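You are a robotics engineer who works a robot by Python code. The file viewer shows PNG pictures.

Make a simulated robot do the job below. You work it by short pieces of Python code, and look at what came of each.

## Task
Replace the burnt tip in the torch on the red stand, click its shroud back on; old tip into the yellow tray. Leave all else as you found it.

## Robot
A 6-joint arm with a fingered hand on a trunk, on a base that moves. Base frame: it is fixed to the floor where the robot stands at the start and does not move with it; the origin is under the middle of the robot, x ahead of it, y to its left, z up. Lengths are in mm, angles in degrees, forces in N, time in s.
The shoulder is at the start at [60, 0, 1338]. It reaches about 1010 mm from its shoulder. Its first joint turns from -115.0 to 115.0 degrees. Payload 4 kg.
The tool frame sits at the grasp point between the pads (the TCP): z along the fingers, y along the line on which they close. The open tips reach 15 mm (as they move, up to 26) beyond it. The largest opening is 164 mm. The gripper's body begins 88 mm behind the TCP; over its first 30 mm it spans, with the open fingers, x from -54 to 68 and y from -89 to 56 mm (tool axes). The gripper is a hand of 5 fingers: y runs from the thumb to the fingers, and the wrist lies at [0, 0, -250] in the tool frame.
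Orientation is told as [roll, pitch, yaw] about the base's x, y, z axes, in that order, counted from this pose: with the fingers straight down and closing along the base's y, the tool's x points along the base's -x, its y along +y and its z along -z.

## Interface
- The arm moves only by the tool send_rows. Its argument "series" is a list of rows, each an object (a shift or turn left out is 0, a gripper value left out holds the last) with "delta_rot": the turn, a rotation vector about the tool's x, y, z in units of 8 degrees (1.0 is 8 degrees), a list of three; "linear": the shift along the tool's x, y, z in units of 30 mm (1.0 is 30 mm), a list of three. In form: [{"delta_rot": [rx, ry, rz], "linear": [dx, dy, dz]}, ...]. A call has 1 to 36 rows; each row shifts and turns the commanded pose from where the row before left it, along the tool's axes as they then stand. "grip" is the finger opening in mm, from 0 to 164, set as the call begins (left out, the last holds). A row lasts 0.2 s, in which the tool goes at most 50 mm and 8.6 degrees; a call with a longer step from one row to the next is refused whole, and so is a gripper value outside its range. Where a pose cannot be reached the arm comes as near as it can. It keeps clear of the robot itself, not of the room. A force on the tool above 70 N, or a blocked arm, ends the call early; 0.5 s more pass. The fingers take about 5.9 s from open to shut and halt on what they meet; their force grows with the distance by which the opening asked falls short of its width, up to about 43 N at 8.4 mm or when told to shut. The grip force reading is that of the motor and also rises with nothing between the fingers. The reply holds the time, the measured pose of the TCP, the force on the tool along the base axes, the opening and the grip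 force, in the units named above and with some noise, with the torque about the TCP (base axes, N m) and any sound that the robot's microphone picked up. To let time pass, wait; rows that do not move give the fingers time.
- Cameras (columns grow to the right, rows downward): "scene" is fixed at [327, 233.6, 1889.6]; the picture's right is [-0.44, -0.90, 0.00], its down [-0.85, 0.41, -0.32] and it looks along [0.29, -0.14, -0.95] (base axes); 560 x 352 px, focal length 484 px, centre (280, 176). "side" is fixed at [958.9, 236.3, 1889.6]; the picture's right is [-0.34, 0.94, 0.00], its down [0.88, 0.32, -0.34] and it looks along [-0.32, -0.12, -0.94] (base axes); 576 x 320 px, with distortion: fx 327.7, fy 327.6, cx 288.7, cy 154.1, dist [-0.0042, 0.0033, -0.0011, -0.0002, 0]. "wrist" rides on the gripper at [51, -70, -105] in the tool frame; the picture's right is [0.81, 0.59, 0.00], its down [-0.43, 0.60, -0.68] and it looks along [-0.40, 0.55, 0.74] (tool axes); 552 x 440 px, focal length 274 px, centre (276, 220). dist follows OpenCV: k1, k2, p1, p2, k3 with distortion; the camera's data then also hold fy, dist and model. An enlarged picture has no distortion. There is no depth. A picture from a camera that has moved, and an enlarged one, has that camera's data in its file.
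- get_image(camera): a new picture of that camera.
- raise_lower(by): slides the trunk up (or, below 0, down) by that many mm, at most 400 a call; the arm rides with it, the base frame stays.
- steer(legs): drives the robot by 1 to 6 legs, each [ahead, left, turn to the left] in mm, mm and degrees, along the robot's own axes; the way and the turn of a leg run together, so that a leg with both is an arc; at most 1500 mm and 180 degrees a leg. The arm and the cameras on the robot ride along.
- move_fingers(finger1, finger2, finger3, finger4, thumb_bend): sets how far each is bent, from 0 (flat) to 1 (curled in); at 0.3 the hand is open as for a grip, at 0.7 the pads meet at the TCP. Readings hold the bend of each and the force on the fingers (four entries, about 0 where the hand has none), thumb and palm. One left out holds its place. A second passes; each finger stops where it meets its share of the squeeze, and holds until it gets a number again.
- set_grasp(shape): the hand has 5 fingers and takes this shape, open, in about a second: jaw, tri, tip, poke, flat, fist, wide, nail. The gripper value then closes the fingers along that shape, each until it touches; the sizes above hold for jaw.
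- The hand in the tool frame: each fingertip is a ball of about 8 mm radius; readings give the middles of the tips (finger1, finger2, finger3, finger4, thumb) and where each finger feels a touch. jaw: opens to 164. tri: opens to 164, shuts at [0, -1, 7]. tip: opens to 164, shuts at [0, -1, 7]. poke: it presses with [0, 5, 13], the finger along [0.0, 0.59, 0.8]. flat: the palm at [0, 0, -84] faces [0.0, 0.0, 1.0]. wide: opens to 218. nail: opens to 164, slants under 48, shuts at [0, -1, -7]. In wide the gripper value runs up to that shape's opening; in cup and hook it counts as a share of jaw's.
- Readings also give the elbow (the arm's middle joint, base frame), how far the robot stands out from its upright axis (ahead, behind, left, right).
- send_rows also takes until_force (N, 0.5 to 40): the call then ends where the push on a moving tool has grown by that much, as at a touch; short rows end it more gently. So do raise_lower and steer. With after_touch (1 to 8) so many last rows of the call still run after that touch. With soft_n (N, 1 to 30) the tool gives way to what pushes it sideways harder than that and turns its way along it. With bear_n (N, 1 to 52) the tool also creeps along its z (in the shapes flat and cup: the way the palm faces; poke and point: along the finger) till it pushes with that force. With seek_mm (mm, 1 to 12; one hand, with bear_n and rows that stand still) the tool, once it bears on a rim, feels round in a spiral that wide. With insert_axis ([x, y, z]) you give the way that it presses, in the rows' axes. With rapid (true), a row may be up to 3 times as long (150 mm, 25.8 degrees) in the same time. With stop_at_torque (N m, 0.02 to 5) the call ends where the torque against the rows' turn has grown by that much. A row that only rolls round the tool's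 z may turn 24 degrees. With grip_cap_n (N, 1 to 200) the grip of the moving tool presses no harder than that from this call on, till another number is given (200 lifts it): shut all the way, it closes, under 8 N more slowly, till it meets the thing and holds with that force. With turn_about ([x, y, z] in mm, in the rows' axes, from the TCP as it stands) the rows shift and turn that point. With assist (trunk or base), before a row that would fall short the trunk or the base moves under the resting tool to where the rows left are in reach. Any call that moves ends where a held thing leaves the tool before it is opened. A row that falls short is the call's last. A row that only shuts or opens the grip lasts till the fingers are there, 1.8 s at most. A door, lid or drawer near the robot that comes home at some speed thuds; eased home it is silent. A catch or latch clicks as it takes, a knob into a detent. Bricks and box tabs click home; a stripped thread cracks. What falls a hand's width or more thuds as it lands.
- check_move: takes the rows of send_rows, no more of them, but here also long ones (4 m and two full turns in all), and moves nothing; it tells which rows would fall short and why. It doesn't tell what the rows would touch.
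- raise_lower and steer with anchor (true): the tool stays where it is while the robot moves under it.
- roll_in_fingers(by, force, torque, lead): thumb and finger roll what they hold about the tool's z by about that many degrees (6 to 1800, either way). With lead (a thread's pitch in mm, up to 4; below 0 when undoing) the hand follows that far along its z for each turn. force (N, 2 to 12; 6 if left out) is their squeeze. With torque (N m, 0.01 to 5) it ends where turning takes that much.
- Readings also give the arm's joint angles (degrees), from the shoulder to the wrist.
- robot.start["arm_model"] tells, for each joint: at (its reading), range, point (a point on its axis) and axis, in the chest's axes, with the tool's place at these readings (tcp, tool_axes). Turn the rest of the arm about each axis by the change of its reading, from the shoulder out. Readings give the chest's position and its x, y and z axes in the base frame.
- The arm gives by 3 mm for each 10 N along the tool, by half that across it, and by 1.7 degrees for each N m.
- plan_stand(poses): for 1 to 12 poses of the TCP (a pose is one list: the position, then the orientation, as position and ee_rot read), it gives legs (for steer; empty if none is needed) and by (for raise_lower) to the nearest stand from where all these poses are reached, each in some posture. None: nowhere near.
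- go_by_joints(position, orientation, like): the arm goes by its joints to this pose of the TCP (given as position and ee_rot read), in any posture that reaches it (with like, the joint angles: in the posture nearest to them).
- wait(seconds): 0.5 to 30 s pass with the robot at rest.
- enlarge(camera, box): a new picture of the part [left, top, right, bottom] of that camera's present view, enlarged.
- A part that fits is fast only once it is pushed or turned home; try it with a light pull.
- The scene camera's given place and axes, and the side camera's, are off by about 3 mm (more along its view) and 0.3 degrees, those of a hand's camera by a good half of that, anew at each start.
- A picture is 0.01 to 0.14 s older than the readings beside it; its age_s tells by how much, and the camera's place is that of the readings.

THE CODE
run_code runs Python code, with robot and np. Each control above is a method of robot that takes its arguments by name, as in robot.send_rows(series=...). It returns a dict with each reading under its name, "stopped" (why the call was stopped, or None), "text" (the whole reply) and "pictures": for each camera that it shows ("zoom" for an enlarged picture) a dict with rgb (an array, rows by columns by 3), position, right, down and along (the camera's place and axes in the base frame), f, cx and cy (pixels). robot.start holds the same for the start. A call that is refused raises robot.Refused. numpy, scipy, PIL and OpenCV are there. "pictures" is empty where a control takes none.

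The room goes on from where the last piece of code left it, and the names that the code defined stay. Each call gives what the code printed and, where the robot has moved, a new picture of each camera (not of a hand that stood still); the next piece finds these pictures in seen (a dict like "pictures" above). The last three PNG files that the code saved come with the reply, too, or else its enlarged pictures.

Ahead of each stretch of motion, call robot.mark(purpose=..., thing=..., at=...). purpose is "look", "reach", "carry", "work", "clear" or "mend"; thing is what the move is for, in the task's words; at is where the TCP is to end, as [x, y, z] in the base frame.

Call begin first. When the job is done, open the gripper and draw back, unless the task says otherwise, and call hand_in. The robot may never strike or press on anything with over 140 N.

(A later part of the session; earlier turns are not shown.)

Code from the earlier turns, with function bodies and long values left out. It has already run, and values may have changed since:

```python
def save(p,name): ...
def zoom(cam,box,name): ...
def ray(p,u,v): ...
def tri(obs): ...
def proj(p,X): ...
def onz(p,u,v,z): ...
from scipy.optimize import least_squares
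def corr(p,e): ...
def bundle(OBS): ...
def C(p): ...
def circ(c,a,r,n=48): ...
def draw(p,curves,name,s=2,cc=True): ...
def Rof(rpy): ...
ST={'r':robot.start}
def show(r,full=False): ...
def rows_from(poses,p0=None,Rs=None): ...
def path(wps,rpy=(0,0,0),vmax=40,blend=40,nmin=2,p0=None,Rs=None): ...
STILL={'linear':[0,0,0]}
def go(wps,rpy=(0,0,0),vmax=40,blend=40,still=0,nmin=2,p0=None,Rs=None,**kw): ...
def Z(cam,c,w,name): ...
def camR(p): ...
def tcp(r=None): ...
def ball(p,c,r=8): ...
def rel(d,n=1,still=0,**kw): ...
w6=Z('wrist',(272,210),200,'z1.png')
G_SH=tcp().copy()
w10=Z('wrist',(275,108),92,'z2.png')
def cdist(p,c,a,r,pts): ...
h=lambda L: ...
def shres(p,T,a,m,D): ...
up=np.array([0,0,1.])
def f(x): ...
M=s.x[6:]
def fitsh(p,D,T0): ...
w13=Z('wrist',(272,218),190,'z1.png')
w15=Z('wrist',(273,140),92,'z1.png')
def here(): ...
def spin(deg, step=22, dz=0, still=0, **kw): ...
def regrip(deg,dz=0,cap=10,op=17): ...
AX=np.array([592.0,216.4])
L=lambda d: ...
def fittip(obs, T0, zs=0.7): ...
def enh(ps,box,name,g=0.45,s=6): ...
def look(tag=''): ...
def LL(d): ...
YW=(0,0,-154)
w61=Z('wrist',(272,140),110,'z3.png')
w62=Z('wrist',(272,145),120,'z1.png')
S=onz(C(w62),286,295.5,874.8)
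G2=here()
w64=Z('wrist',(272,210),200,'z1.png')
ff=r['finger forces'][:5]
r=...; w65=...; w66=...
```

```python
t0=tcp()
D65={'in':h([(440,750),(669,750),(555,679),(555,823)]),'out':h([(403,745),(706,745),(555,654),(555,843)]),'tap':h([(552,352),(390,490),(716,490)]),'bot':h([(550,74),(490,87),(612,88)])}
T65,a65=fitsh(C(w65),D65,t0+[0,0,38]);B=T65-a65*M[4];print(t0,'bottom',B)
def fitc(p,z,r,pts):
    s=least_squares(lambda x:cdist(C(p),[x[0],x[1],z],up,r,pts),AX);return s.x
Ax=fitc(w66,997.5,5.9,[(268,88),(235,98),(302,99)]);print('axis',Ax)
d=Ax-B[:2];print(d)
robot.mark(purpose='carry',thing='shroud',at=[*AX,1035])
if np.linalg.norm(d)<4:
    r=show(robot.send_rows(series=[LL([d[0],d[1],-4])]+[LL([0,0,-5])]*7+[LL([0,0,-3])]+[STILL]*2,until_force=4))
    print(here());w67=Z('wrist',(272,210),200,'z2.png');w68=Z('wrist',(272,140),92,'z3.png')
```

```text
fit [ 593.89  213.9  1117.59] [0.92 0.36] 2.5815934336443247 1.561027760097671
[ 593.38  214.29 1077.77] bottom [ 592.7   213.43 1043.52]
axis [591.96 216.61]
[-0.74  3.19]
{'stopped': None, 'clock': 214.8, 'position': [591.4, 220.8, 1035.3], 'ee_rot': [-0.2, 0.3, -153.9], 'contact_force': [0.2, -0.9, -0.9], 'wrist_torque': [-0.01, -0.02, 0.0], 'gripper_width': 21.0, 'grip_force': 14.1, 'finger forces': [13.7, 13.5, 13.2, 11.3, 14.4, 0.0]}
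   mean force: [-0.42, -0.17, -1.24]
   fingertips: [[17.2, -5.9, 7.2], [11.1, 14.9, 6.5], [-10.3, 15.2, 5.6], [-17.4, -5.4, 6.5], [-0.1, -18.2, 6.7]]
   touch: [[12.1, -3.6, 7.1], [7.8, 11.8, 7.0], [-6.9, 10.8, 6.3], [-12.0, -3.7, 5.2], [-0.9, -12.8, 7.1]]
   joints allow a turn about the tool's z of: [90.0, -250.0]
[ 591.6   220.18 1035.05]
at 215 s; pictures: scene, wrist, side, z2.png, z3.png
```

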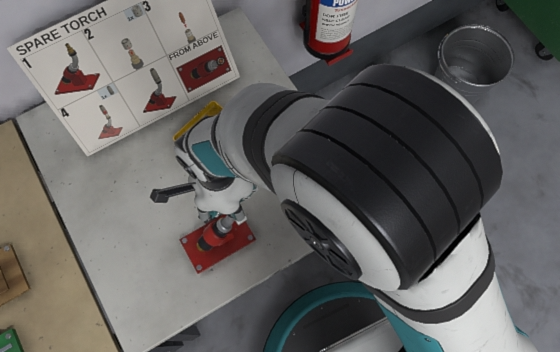

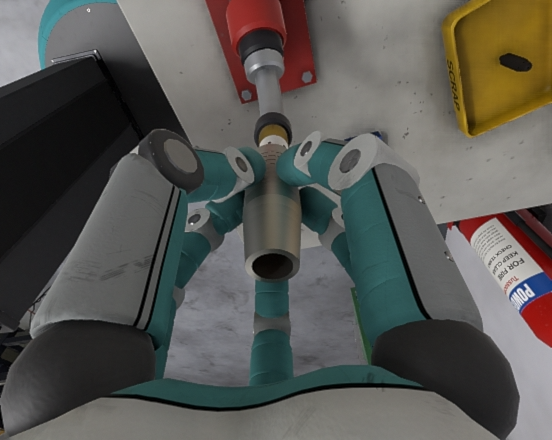

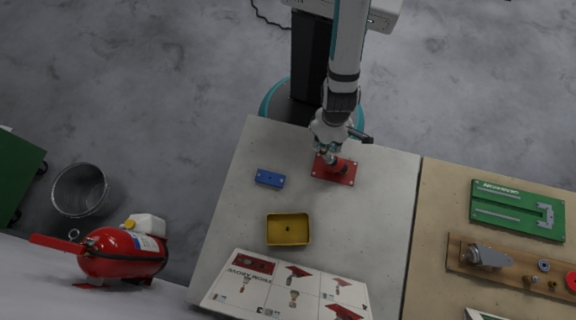

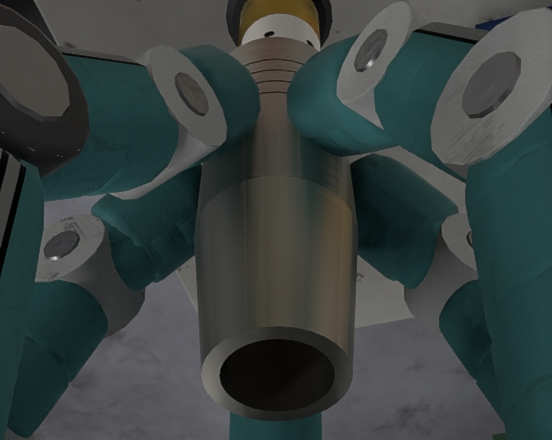

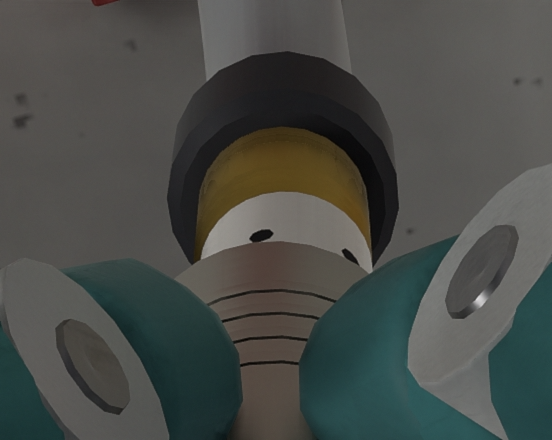

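```python
A61=onz(C(w61),294,291.5,1031.5);print(A61)
rb=np.linalg.norm(onz(C(w61),296,5,960.8)[:2]-A61[:2]);print('r brass',rb)
A10=onz(C(w10),276,394,1031.5);rb2=np.linalg.norm(onz(C(w10),276,101,960.8)[:2]-A10[:2]);print(rb2)
A15=onz(C(w15),272,403,1031.5);rb3=np.linalg.norm(onz(C(w15),276,25,960.8)[:2]-A15[:2]);print(rb3)
t0=tcp()
D67={'in':[(220,375),(335,375),(277.5,339.5),(277.5,411.5)],'out':[(201.5,372.5),(353,372.5),(277.5,327),(277.5,421.5)],'tap':[(276,176),(195,245),(358,245)],'bot':[(275,37),(245,43.5),(306,44)]}
T67,a67=fitsh(C(w67),D67,t0+[0,0,38]);B=T67-a67*M[4];print(t0,'bottom',B)
Ax=fitc(w68,960.8,np.mean([rb,rb2,rb3]),[(285,127),(225,150),(345,151)]);print(Ax,Ax-B[:2])
# same fit on the picture taken while the shroud stood on the table, and while seated
t_,a_=fitsh(C(w64),{'in':[(215.5,377),(330,377),(272.5,341),(272.5,412)],'out':[(197,374),(348,374),(272.5,329),(272.5,422)],'tap':[(274,177),(193,245),(356,245)],'bot':[(274,37)]},G2+[0,0,38]);print(t_-G2,t_-a_*M[4]-G2)
t_,a_=fitsh(C(w6),{'in':[(221,369),(334,369),(277.5,334),(277.5,404)],'out':[(203,366),(352,366),(277.5,321.5),(277.5,414)],'tap':[(278,174),(199,243),(358,243)],'bot':[(278,36)]},G_SH+[0,0,38]);print(t_-G_SH,t_-a_*M[4]-G_SH)
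```

```text
[ 591.49  217.87 1031.5 ]
r brass 9.398755138882407
9.674076886080327
9.401238028446599
fit [ 591.98  219.19 1074.44] [ 0.67 -0.03] 2.3631914040169626 1.5110429104677878
[ 591.8   219.55 1034.79] bottom [ 591.11  219.23 1000.37]
[591.49 217.01] [ 0.38 -2.22]
fit [731.67 351.38 875.97] [0.34 0.18] 2.667039064129028 1.4679410072860746
[ 0.48 -1.53 39.67] [  0.04  -1.76 -34.41]
fit [ 592.22  216.17 1034.85] [-0.16  0.13] 2.326477012462956 1.1549016865651553
[ 0.46  1.24 37.44] [  0.67   1.07 -36.64]
at 215 s; pictures: none, as the robot has not moved
```

```python
robot.mark(purpose='carry',thing='shroud',at=[*AX,1032])
r=show(robot.send_rows(series=[LL([0.2,-1.1,-1.5])]*2+[STILL]*2))
print(here(),tcp());w69=Z('wrist',(272,140),92,'z3.png');draw(w69,[],'z3.png')
```

```text
{'stopped': None, 'clock': 215.7, 'position': [592.3, 216.3, 1031.2], 'ee_rot': [-0.2, 0.3, -153.9], 'contact_force': [0.4, 0.6, -0.8], 'wrist_torque': [-0.01, 0.03, 0.02], 'gripper_width': 21.0, 'grip_force': 13.9, 'finger forces': [13.5, 13.5, 13.4, 11.1, 14.2, 0.0]}
   mean force: [0.2, 0.1, -1.31]
   fingertips: [[17.2, -5.9, 7.2], [11.1, 14.9, 6.5], [-10.3, 15.2, 5.6], [-17.4, -5.4, 6.5], [-0.1, -18.2, 6.7]]
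   touch: [[11.6, -4.3, 6.8], [7.1, 12.3, 7.4], [-7.2, 10.5, 6.2], [-11.8, -4.0, 6.5], [-0.3, -12.4, 7.0]]
   joints allow a turn about the tool's z of: [90.0, -250.0]
[ 593.2   216.53 1031.05] [ 594.1   216.75 1030.89]
at 216 s; pictures: scene, wrist, side, z3.png
```

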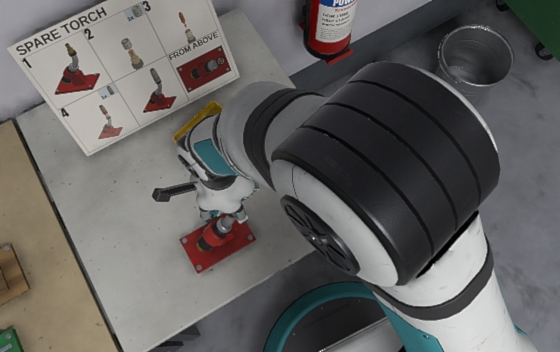

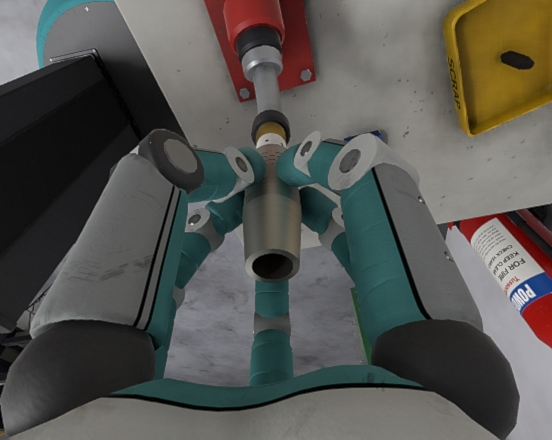

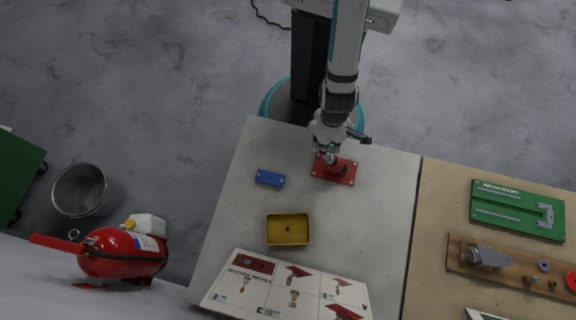

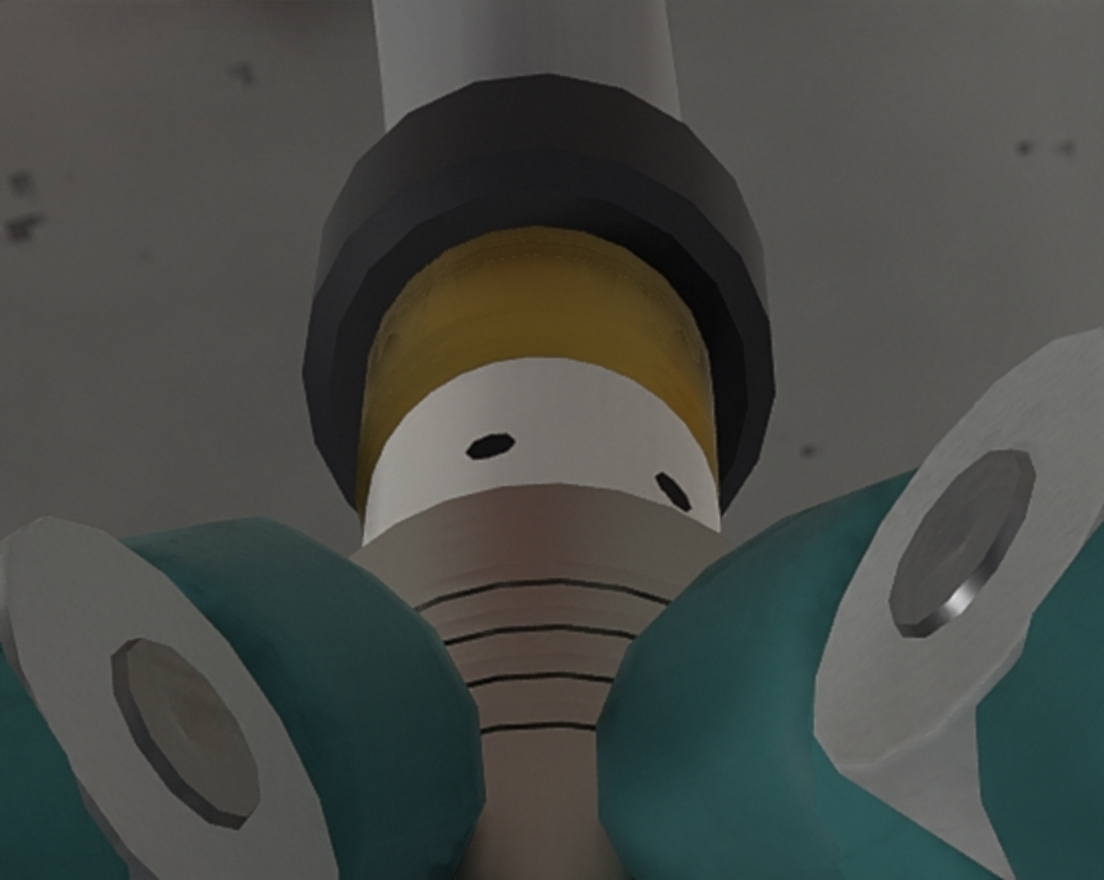

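```python
Ax=fitc(w69,960.8,9.5,[(269,113),(205,138),(335,135)]);Bn=B-t0+tcp();d=Ax-Bn[:2];print(Ax,Bn,d)
d=d*0.6
robot.mark(purpose='carry',thing='shroud',at=[*AX,1000])
r=show(robot.send_rows(series=[LL([d[0],d[1],0])]+[LL([0,0,-1.5])]*6+[LL([0,0,-2])]*11+[STILL]*2,until_force=5))
print(here(),tcp());w70=Z('wrist',(272,210),200,'z2.png');w71=Z('wrist',(272,140),92,'z3.png')
```

```text
[592.83 217.85] [593.41 216.43 996.47] [-0.57  1.42]
{'stopped': None, 'clock': 219.9, 'position': [591.2, 216.1, 1001.5], 'ee_rot': [-0.2, 0.2, -153.9], 'contact_force': [-0.3, -0.3, -1.3], 'wrist_torque': [-0.01, 0.01, 0.02], 'gripper_width': 21.0, 'grip_force': 14.2, 'finger forces': [13.4, 13.5, 13.3, 11.1, 14.3, 0.0]}
   mean force: [-0.07, -0.04, -1.53]
   fingertips: [[17.2, -5.9, 7.2], [11.1, 14.9, 6.5], [-10.3, 15.2, 5.6], [-17.4, -5.4, 6.5], [-0.1, -18.2, 6.7]]
   touch: [[12.2, -3.7, 7.3], [7.1, 12.2, 7.0], [-7.3, 10.9, 6.3], [-11.9, -3.9, 6.2], [1.0, -12.5, 7.2]]
   joints allow a turn about the tool's z of: [90.0, -250.0]
[ 591.47  216.98 1001.49] [ 591.74  217.87 1001.48]
at 220 s; pictures: scene, wrist, side, z2.png, z3.png
```

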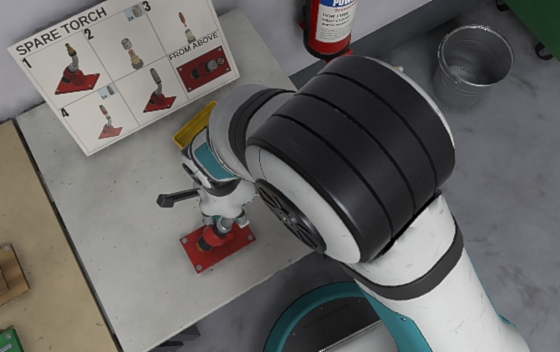

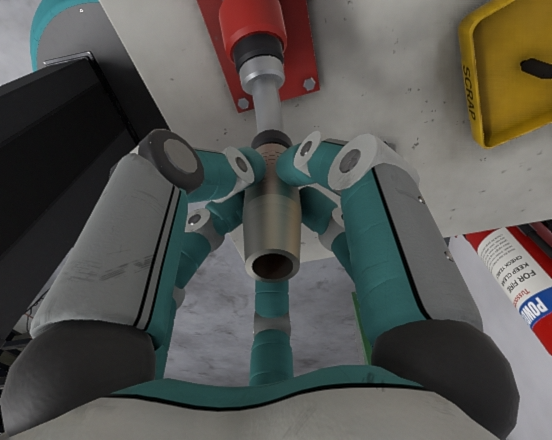

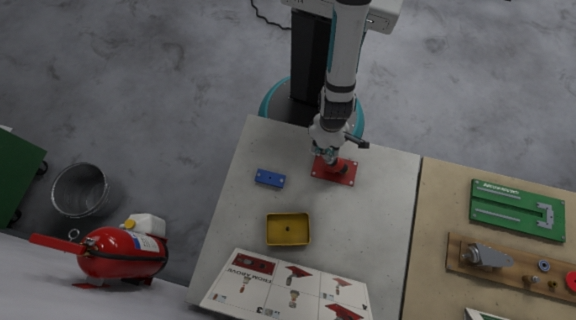

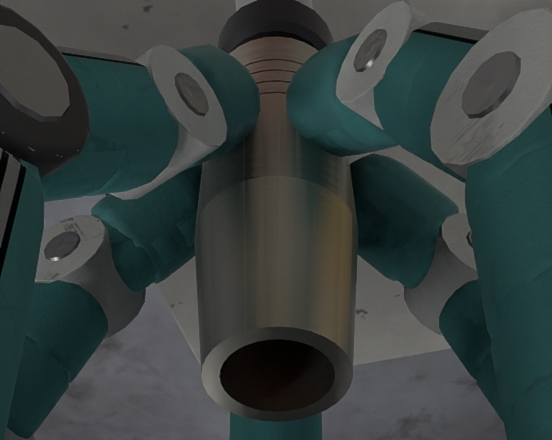

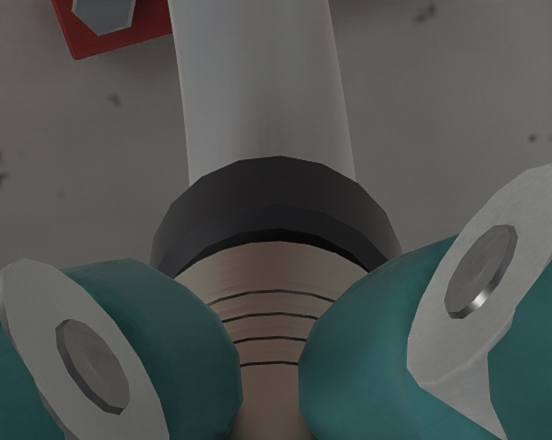

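```python
robot.mark(purpose='work',thing='shroud',at=[*AX,995])
r=show(robot.send_rows(series=[LL([0,0,-1.3])]*15,until_force=30,grip_cap_n=20))
print(here(),tcp());w72=Z('wrist',(272,210),200,'z2.png');w73=Z('wrist',(272,140),92,'z3.png')
```

```text
{'stopped': "stopped in row 15: the force on the tool changed by as much as was asked; the commanded pose now lies on the row's line, as far along as the tool got", 'clock': 223.7, 'position': [590.6, 216.9, 994.5], 'ee_rot': [-0.1, 0.3, -153.8], 'contact_force': [-2.1, -1.5, 5.8], 'wrist_torque': [0.04, 0.01, 0.01], 'gripper_width': 21.7, 'grip_force': 20.6, 'finger forces': [20.4, 20.9, 21.4, 19.4, 22.0, 0.0]}
   fingertips: [[17.1, -4.2, 6.3], [11.1, 15.1, 6.1], [-12.3, 14.3, 5.9], [-16.6, -4.7, 4.4], [-0.4, -17.0, 5.4]]
   touch: [[11.7, -3.7, 6.3], [7.0, 10.7, 6.3], [-8.1, 10.8, 5.6], [-12.1, -3.7, 5.4], [-0.8, -13.1, 5.2]]
   joints allow a turn about the tool's z of: [90.0, -250.0]
   heard: snap
   stopped in row 15: the force on the tool changed by as much as was asked; the commanded pose now lies on the row's line, as far along as the tool got
[591.46 216.88 994.41] [592.33 216.86 994.32]
at 224 s; pictures: scene, wrist, side, z2.png, z3.png
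```

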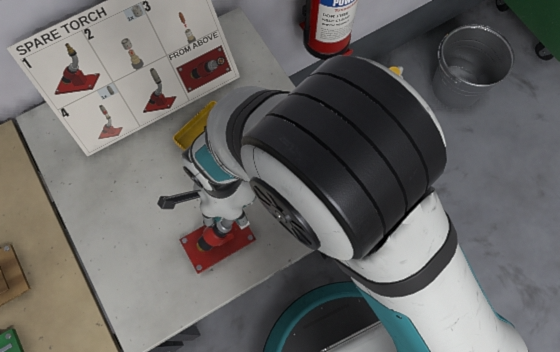

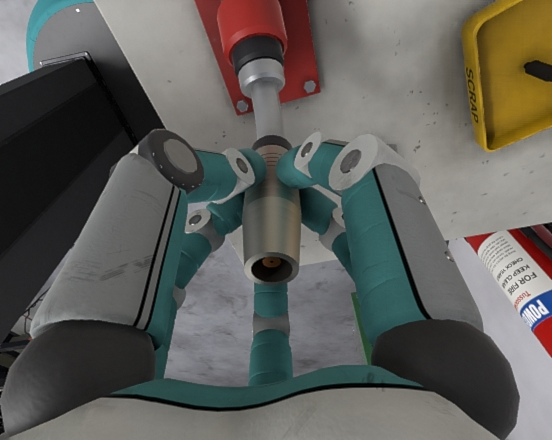

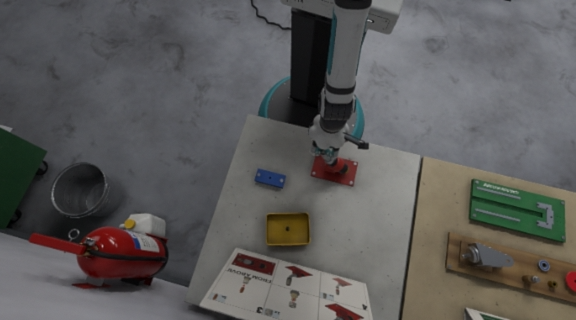

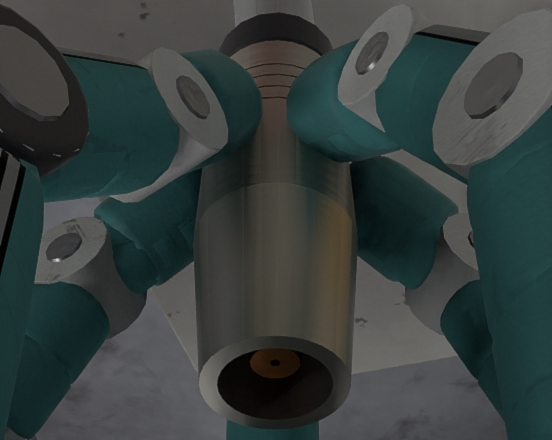

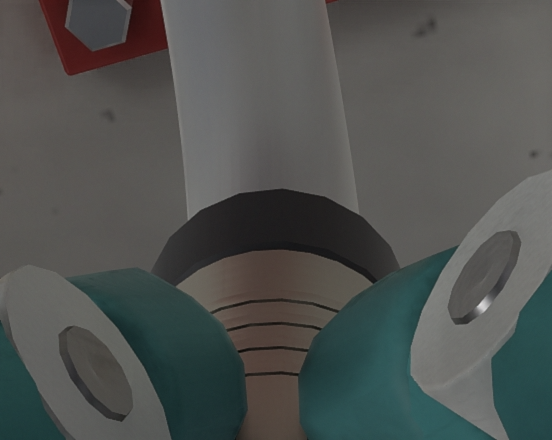

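```python
robot.mark(purpose='work',thing='shroud',at=[*AX,996])
r=show(robot.send_rows(series=[LL([0,0,1.2])]*4+[STILL]*3))
print(here(),tcp());w74=Z('wrist',(272,210),200,'z2.png')
```

```text
{'stopped': None, 'clock': 225.1, 'position': [590.6, 217.4, 995.5], 'ee_rot': [-0.1, 0.2, -153.7], 'contact_force': [0.0, -2.5, -7.9], 'wrist_torque': [-0.02, 0.0, 0.04], 'gripper_width': 21.7, 'grip_force': 20.0, 'finger forces': [18.9, 19.9, 19.9, 18.2, 20.0, 0.0]}
   mean force: [-0.83, -2.46, -8.13]
   fingertips: [[17.1, -4.2, 6.3], [11.1, 15.1, 6.1], [-12.3, 14.3, 5.9], [-16.6, -4.7, 4.4], [-0.4, -17.0, 5.4]]
   touch: [[11.8, -3.6, 6.3], [7.6, 11.2, 5.7], [-7.8, 10.9, 6.7], [-12.4, -3.8, 4.7], [-0.6, -12.8, 5.8]]
   joints allow a turn about the tool's z of: [90.0, -250.0]
[591.11 217.48 994.9 ] [591.61 217.56 994.3 ]
at 225 s; pictures: scene, wrist, side, z2.png
```

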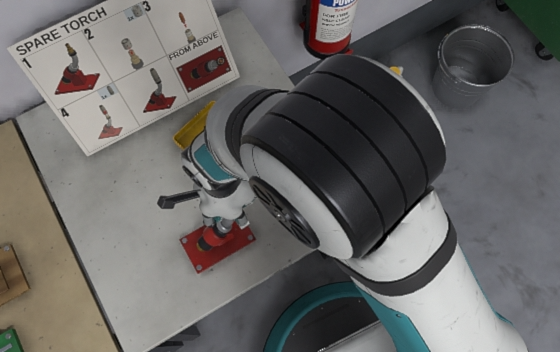

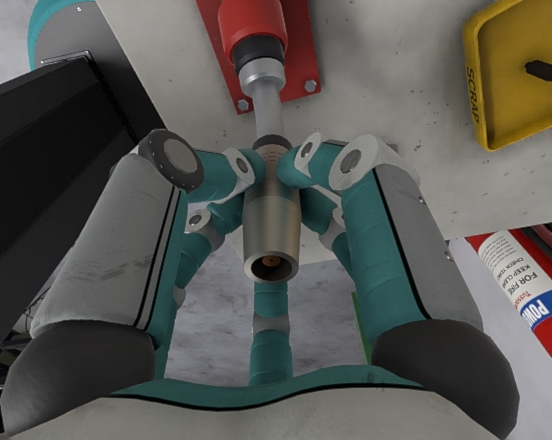

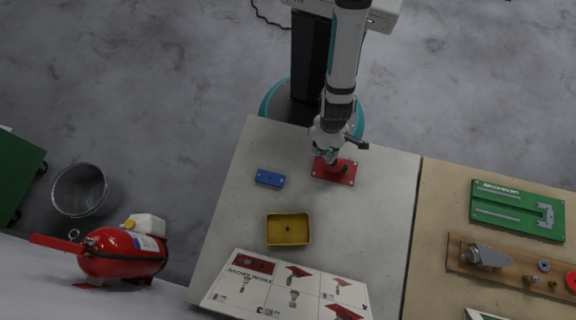

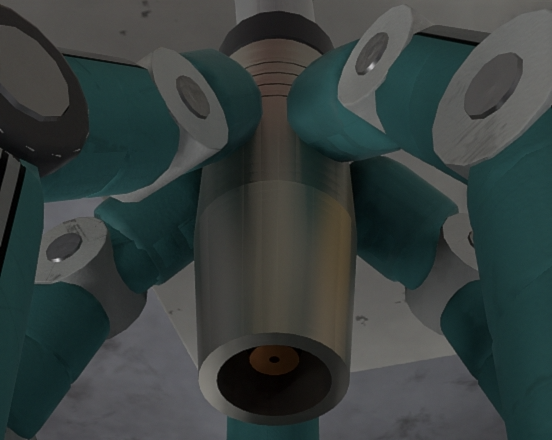

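```python
robot.mark(purpose='clear',thing='shroud',at=[590,60,1170])
r=show(robot.send_rows(series=[LL([0,0,-2.5])]+[STILL]*4,grip=60))
if r['gripper_width']>36:
    p=here()
    r=go([[p[0],p[1],1170],[590,60,1170]],rpy=YW,vmax=32,blend=70,p0=p,grip=120)
f1=Z('scene',(221.5,214.25),93,'z1.png');f2=Z('side',(333,158.65),96,'z2.png');f3=Z('scene',(230,145),150,'z3.png')
```

```text
{'stopped': None, 'clock': 226.6, 'position': [591.6, 219.4, 995.6], 'ee_rot': [-0.1, 0.3, -153.7], 'contact_force': [-0.1, 0.1, -0.5], 'wrist_torque': [0.02, 0.01, -0.02], 'gripper_width': 57.3, 'grip_force': 0.0, 'finger forces': [0.0, 0.0, 0.0, 0.0, 0.0, 0.0]}
   mean force: [-0.86, -0.75, 0.83]
   fingertips: [[35.0, -10.7, 7.1], [21.8, 30.3, 6.9], [-22.0, 29.9, 6.7], [-36.2, -12.3, 6.8], [-0.3, -37.8, 6.5]]
   joints allow a turn about the tool's z of: [90.0, -250.0]
{'stopped': None, 'clock': 229.6, 'position': [590.0, 58.3, 1167.9], 'ee_rot': [-0.3, -0.1, -153.7], 'contact_force': [-0.4, 0.2, 0.0], 'wrist_torque': [0.05, 0.0, 0.01], 'gripper_width': 119.1, 'grip_force': 0.0, 'finger forces': [0.0, 0.1, 0.1, 0.0, 0.0, 0.0]}
   fingertips: [[63.4, -21.1, 6.9], [39.5, 54.2, 7.4], [-39.6, 54.7, 7.3], [-63.7, -20.9, 6.8], [0.1, -68.0, 6.8]]
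   joints allow a turn about the tool's z of: [110.0, -230.0]
at 230 s; pictures: scene, wrist, side, z1.png, z2.png, z3.png
```

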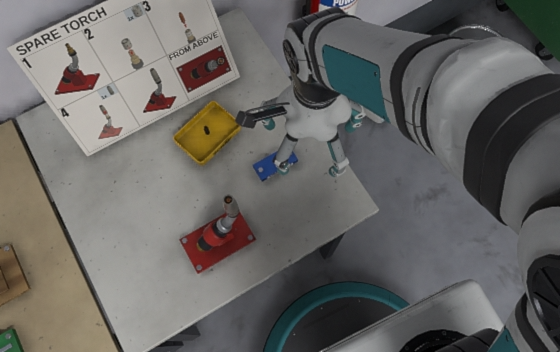

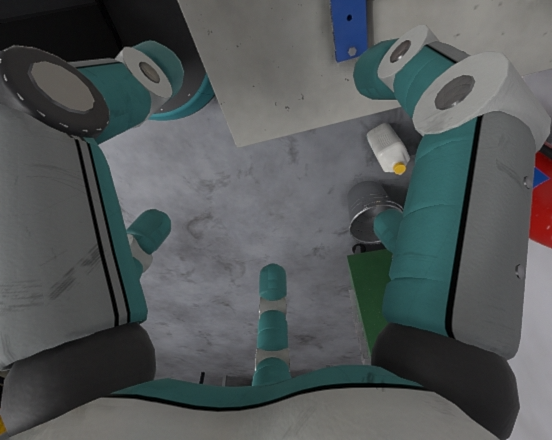

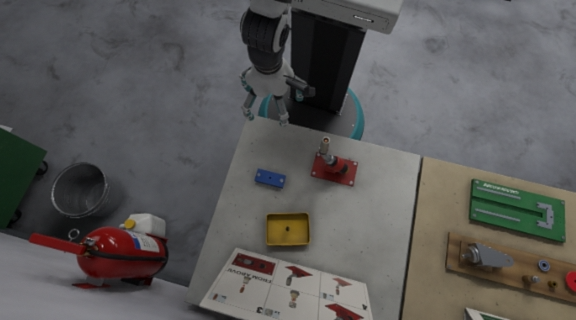

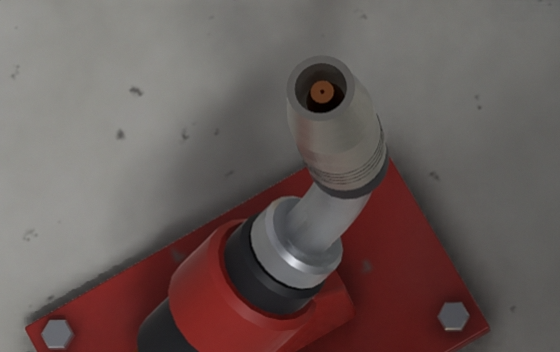

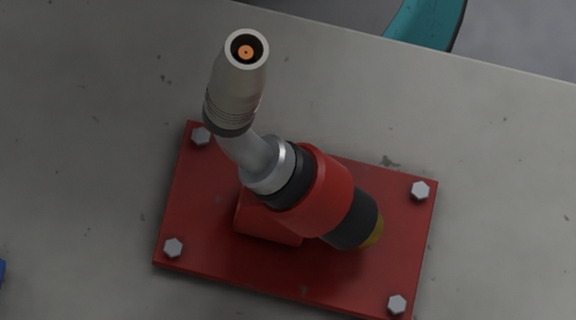

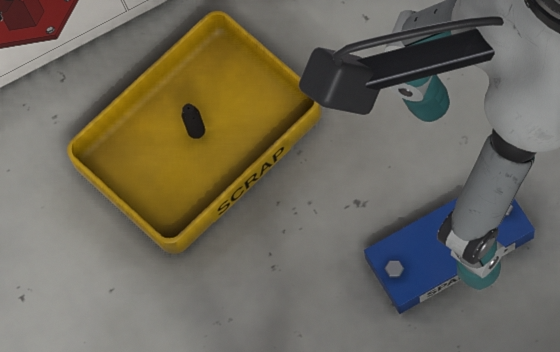

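Request:
hand_in()

```text
Handed in.
```

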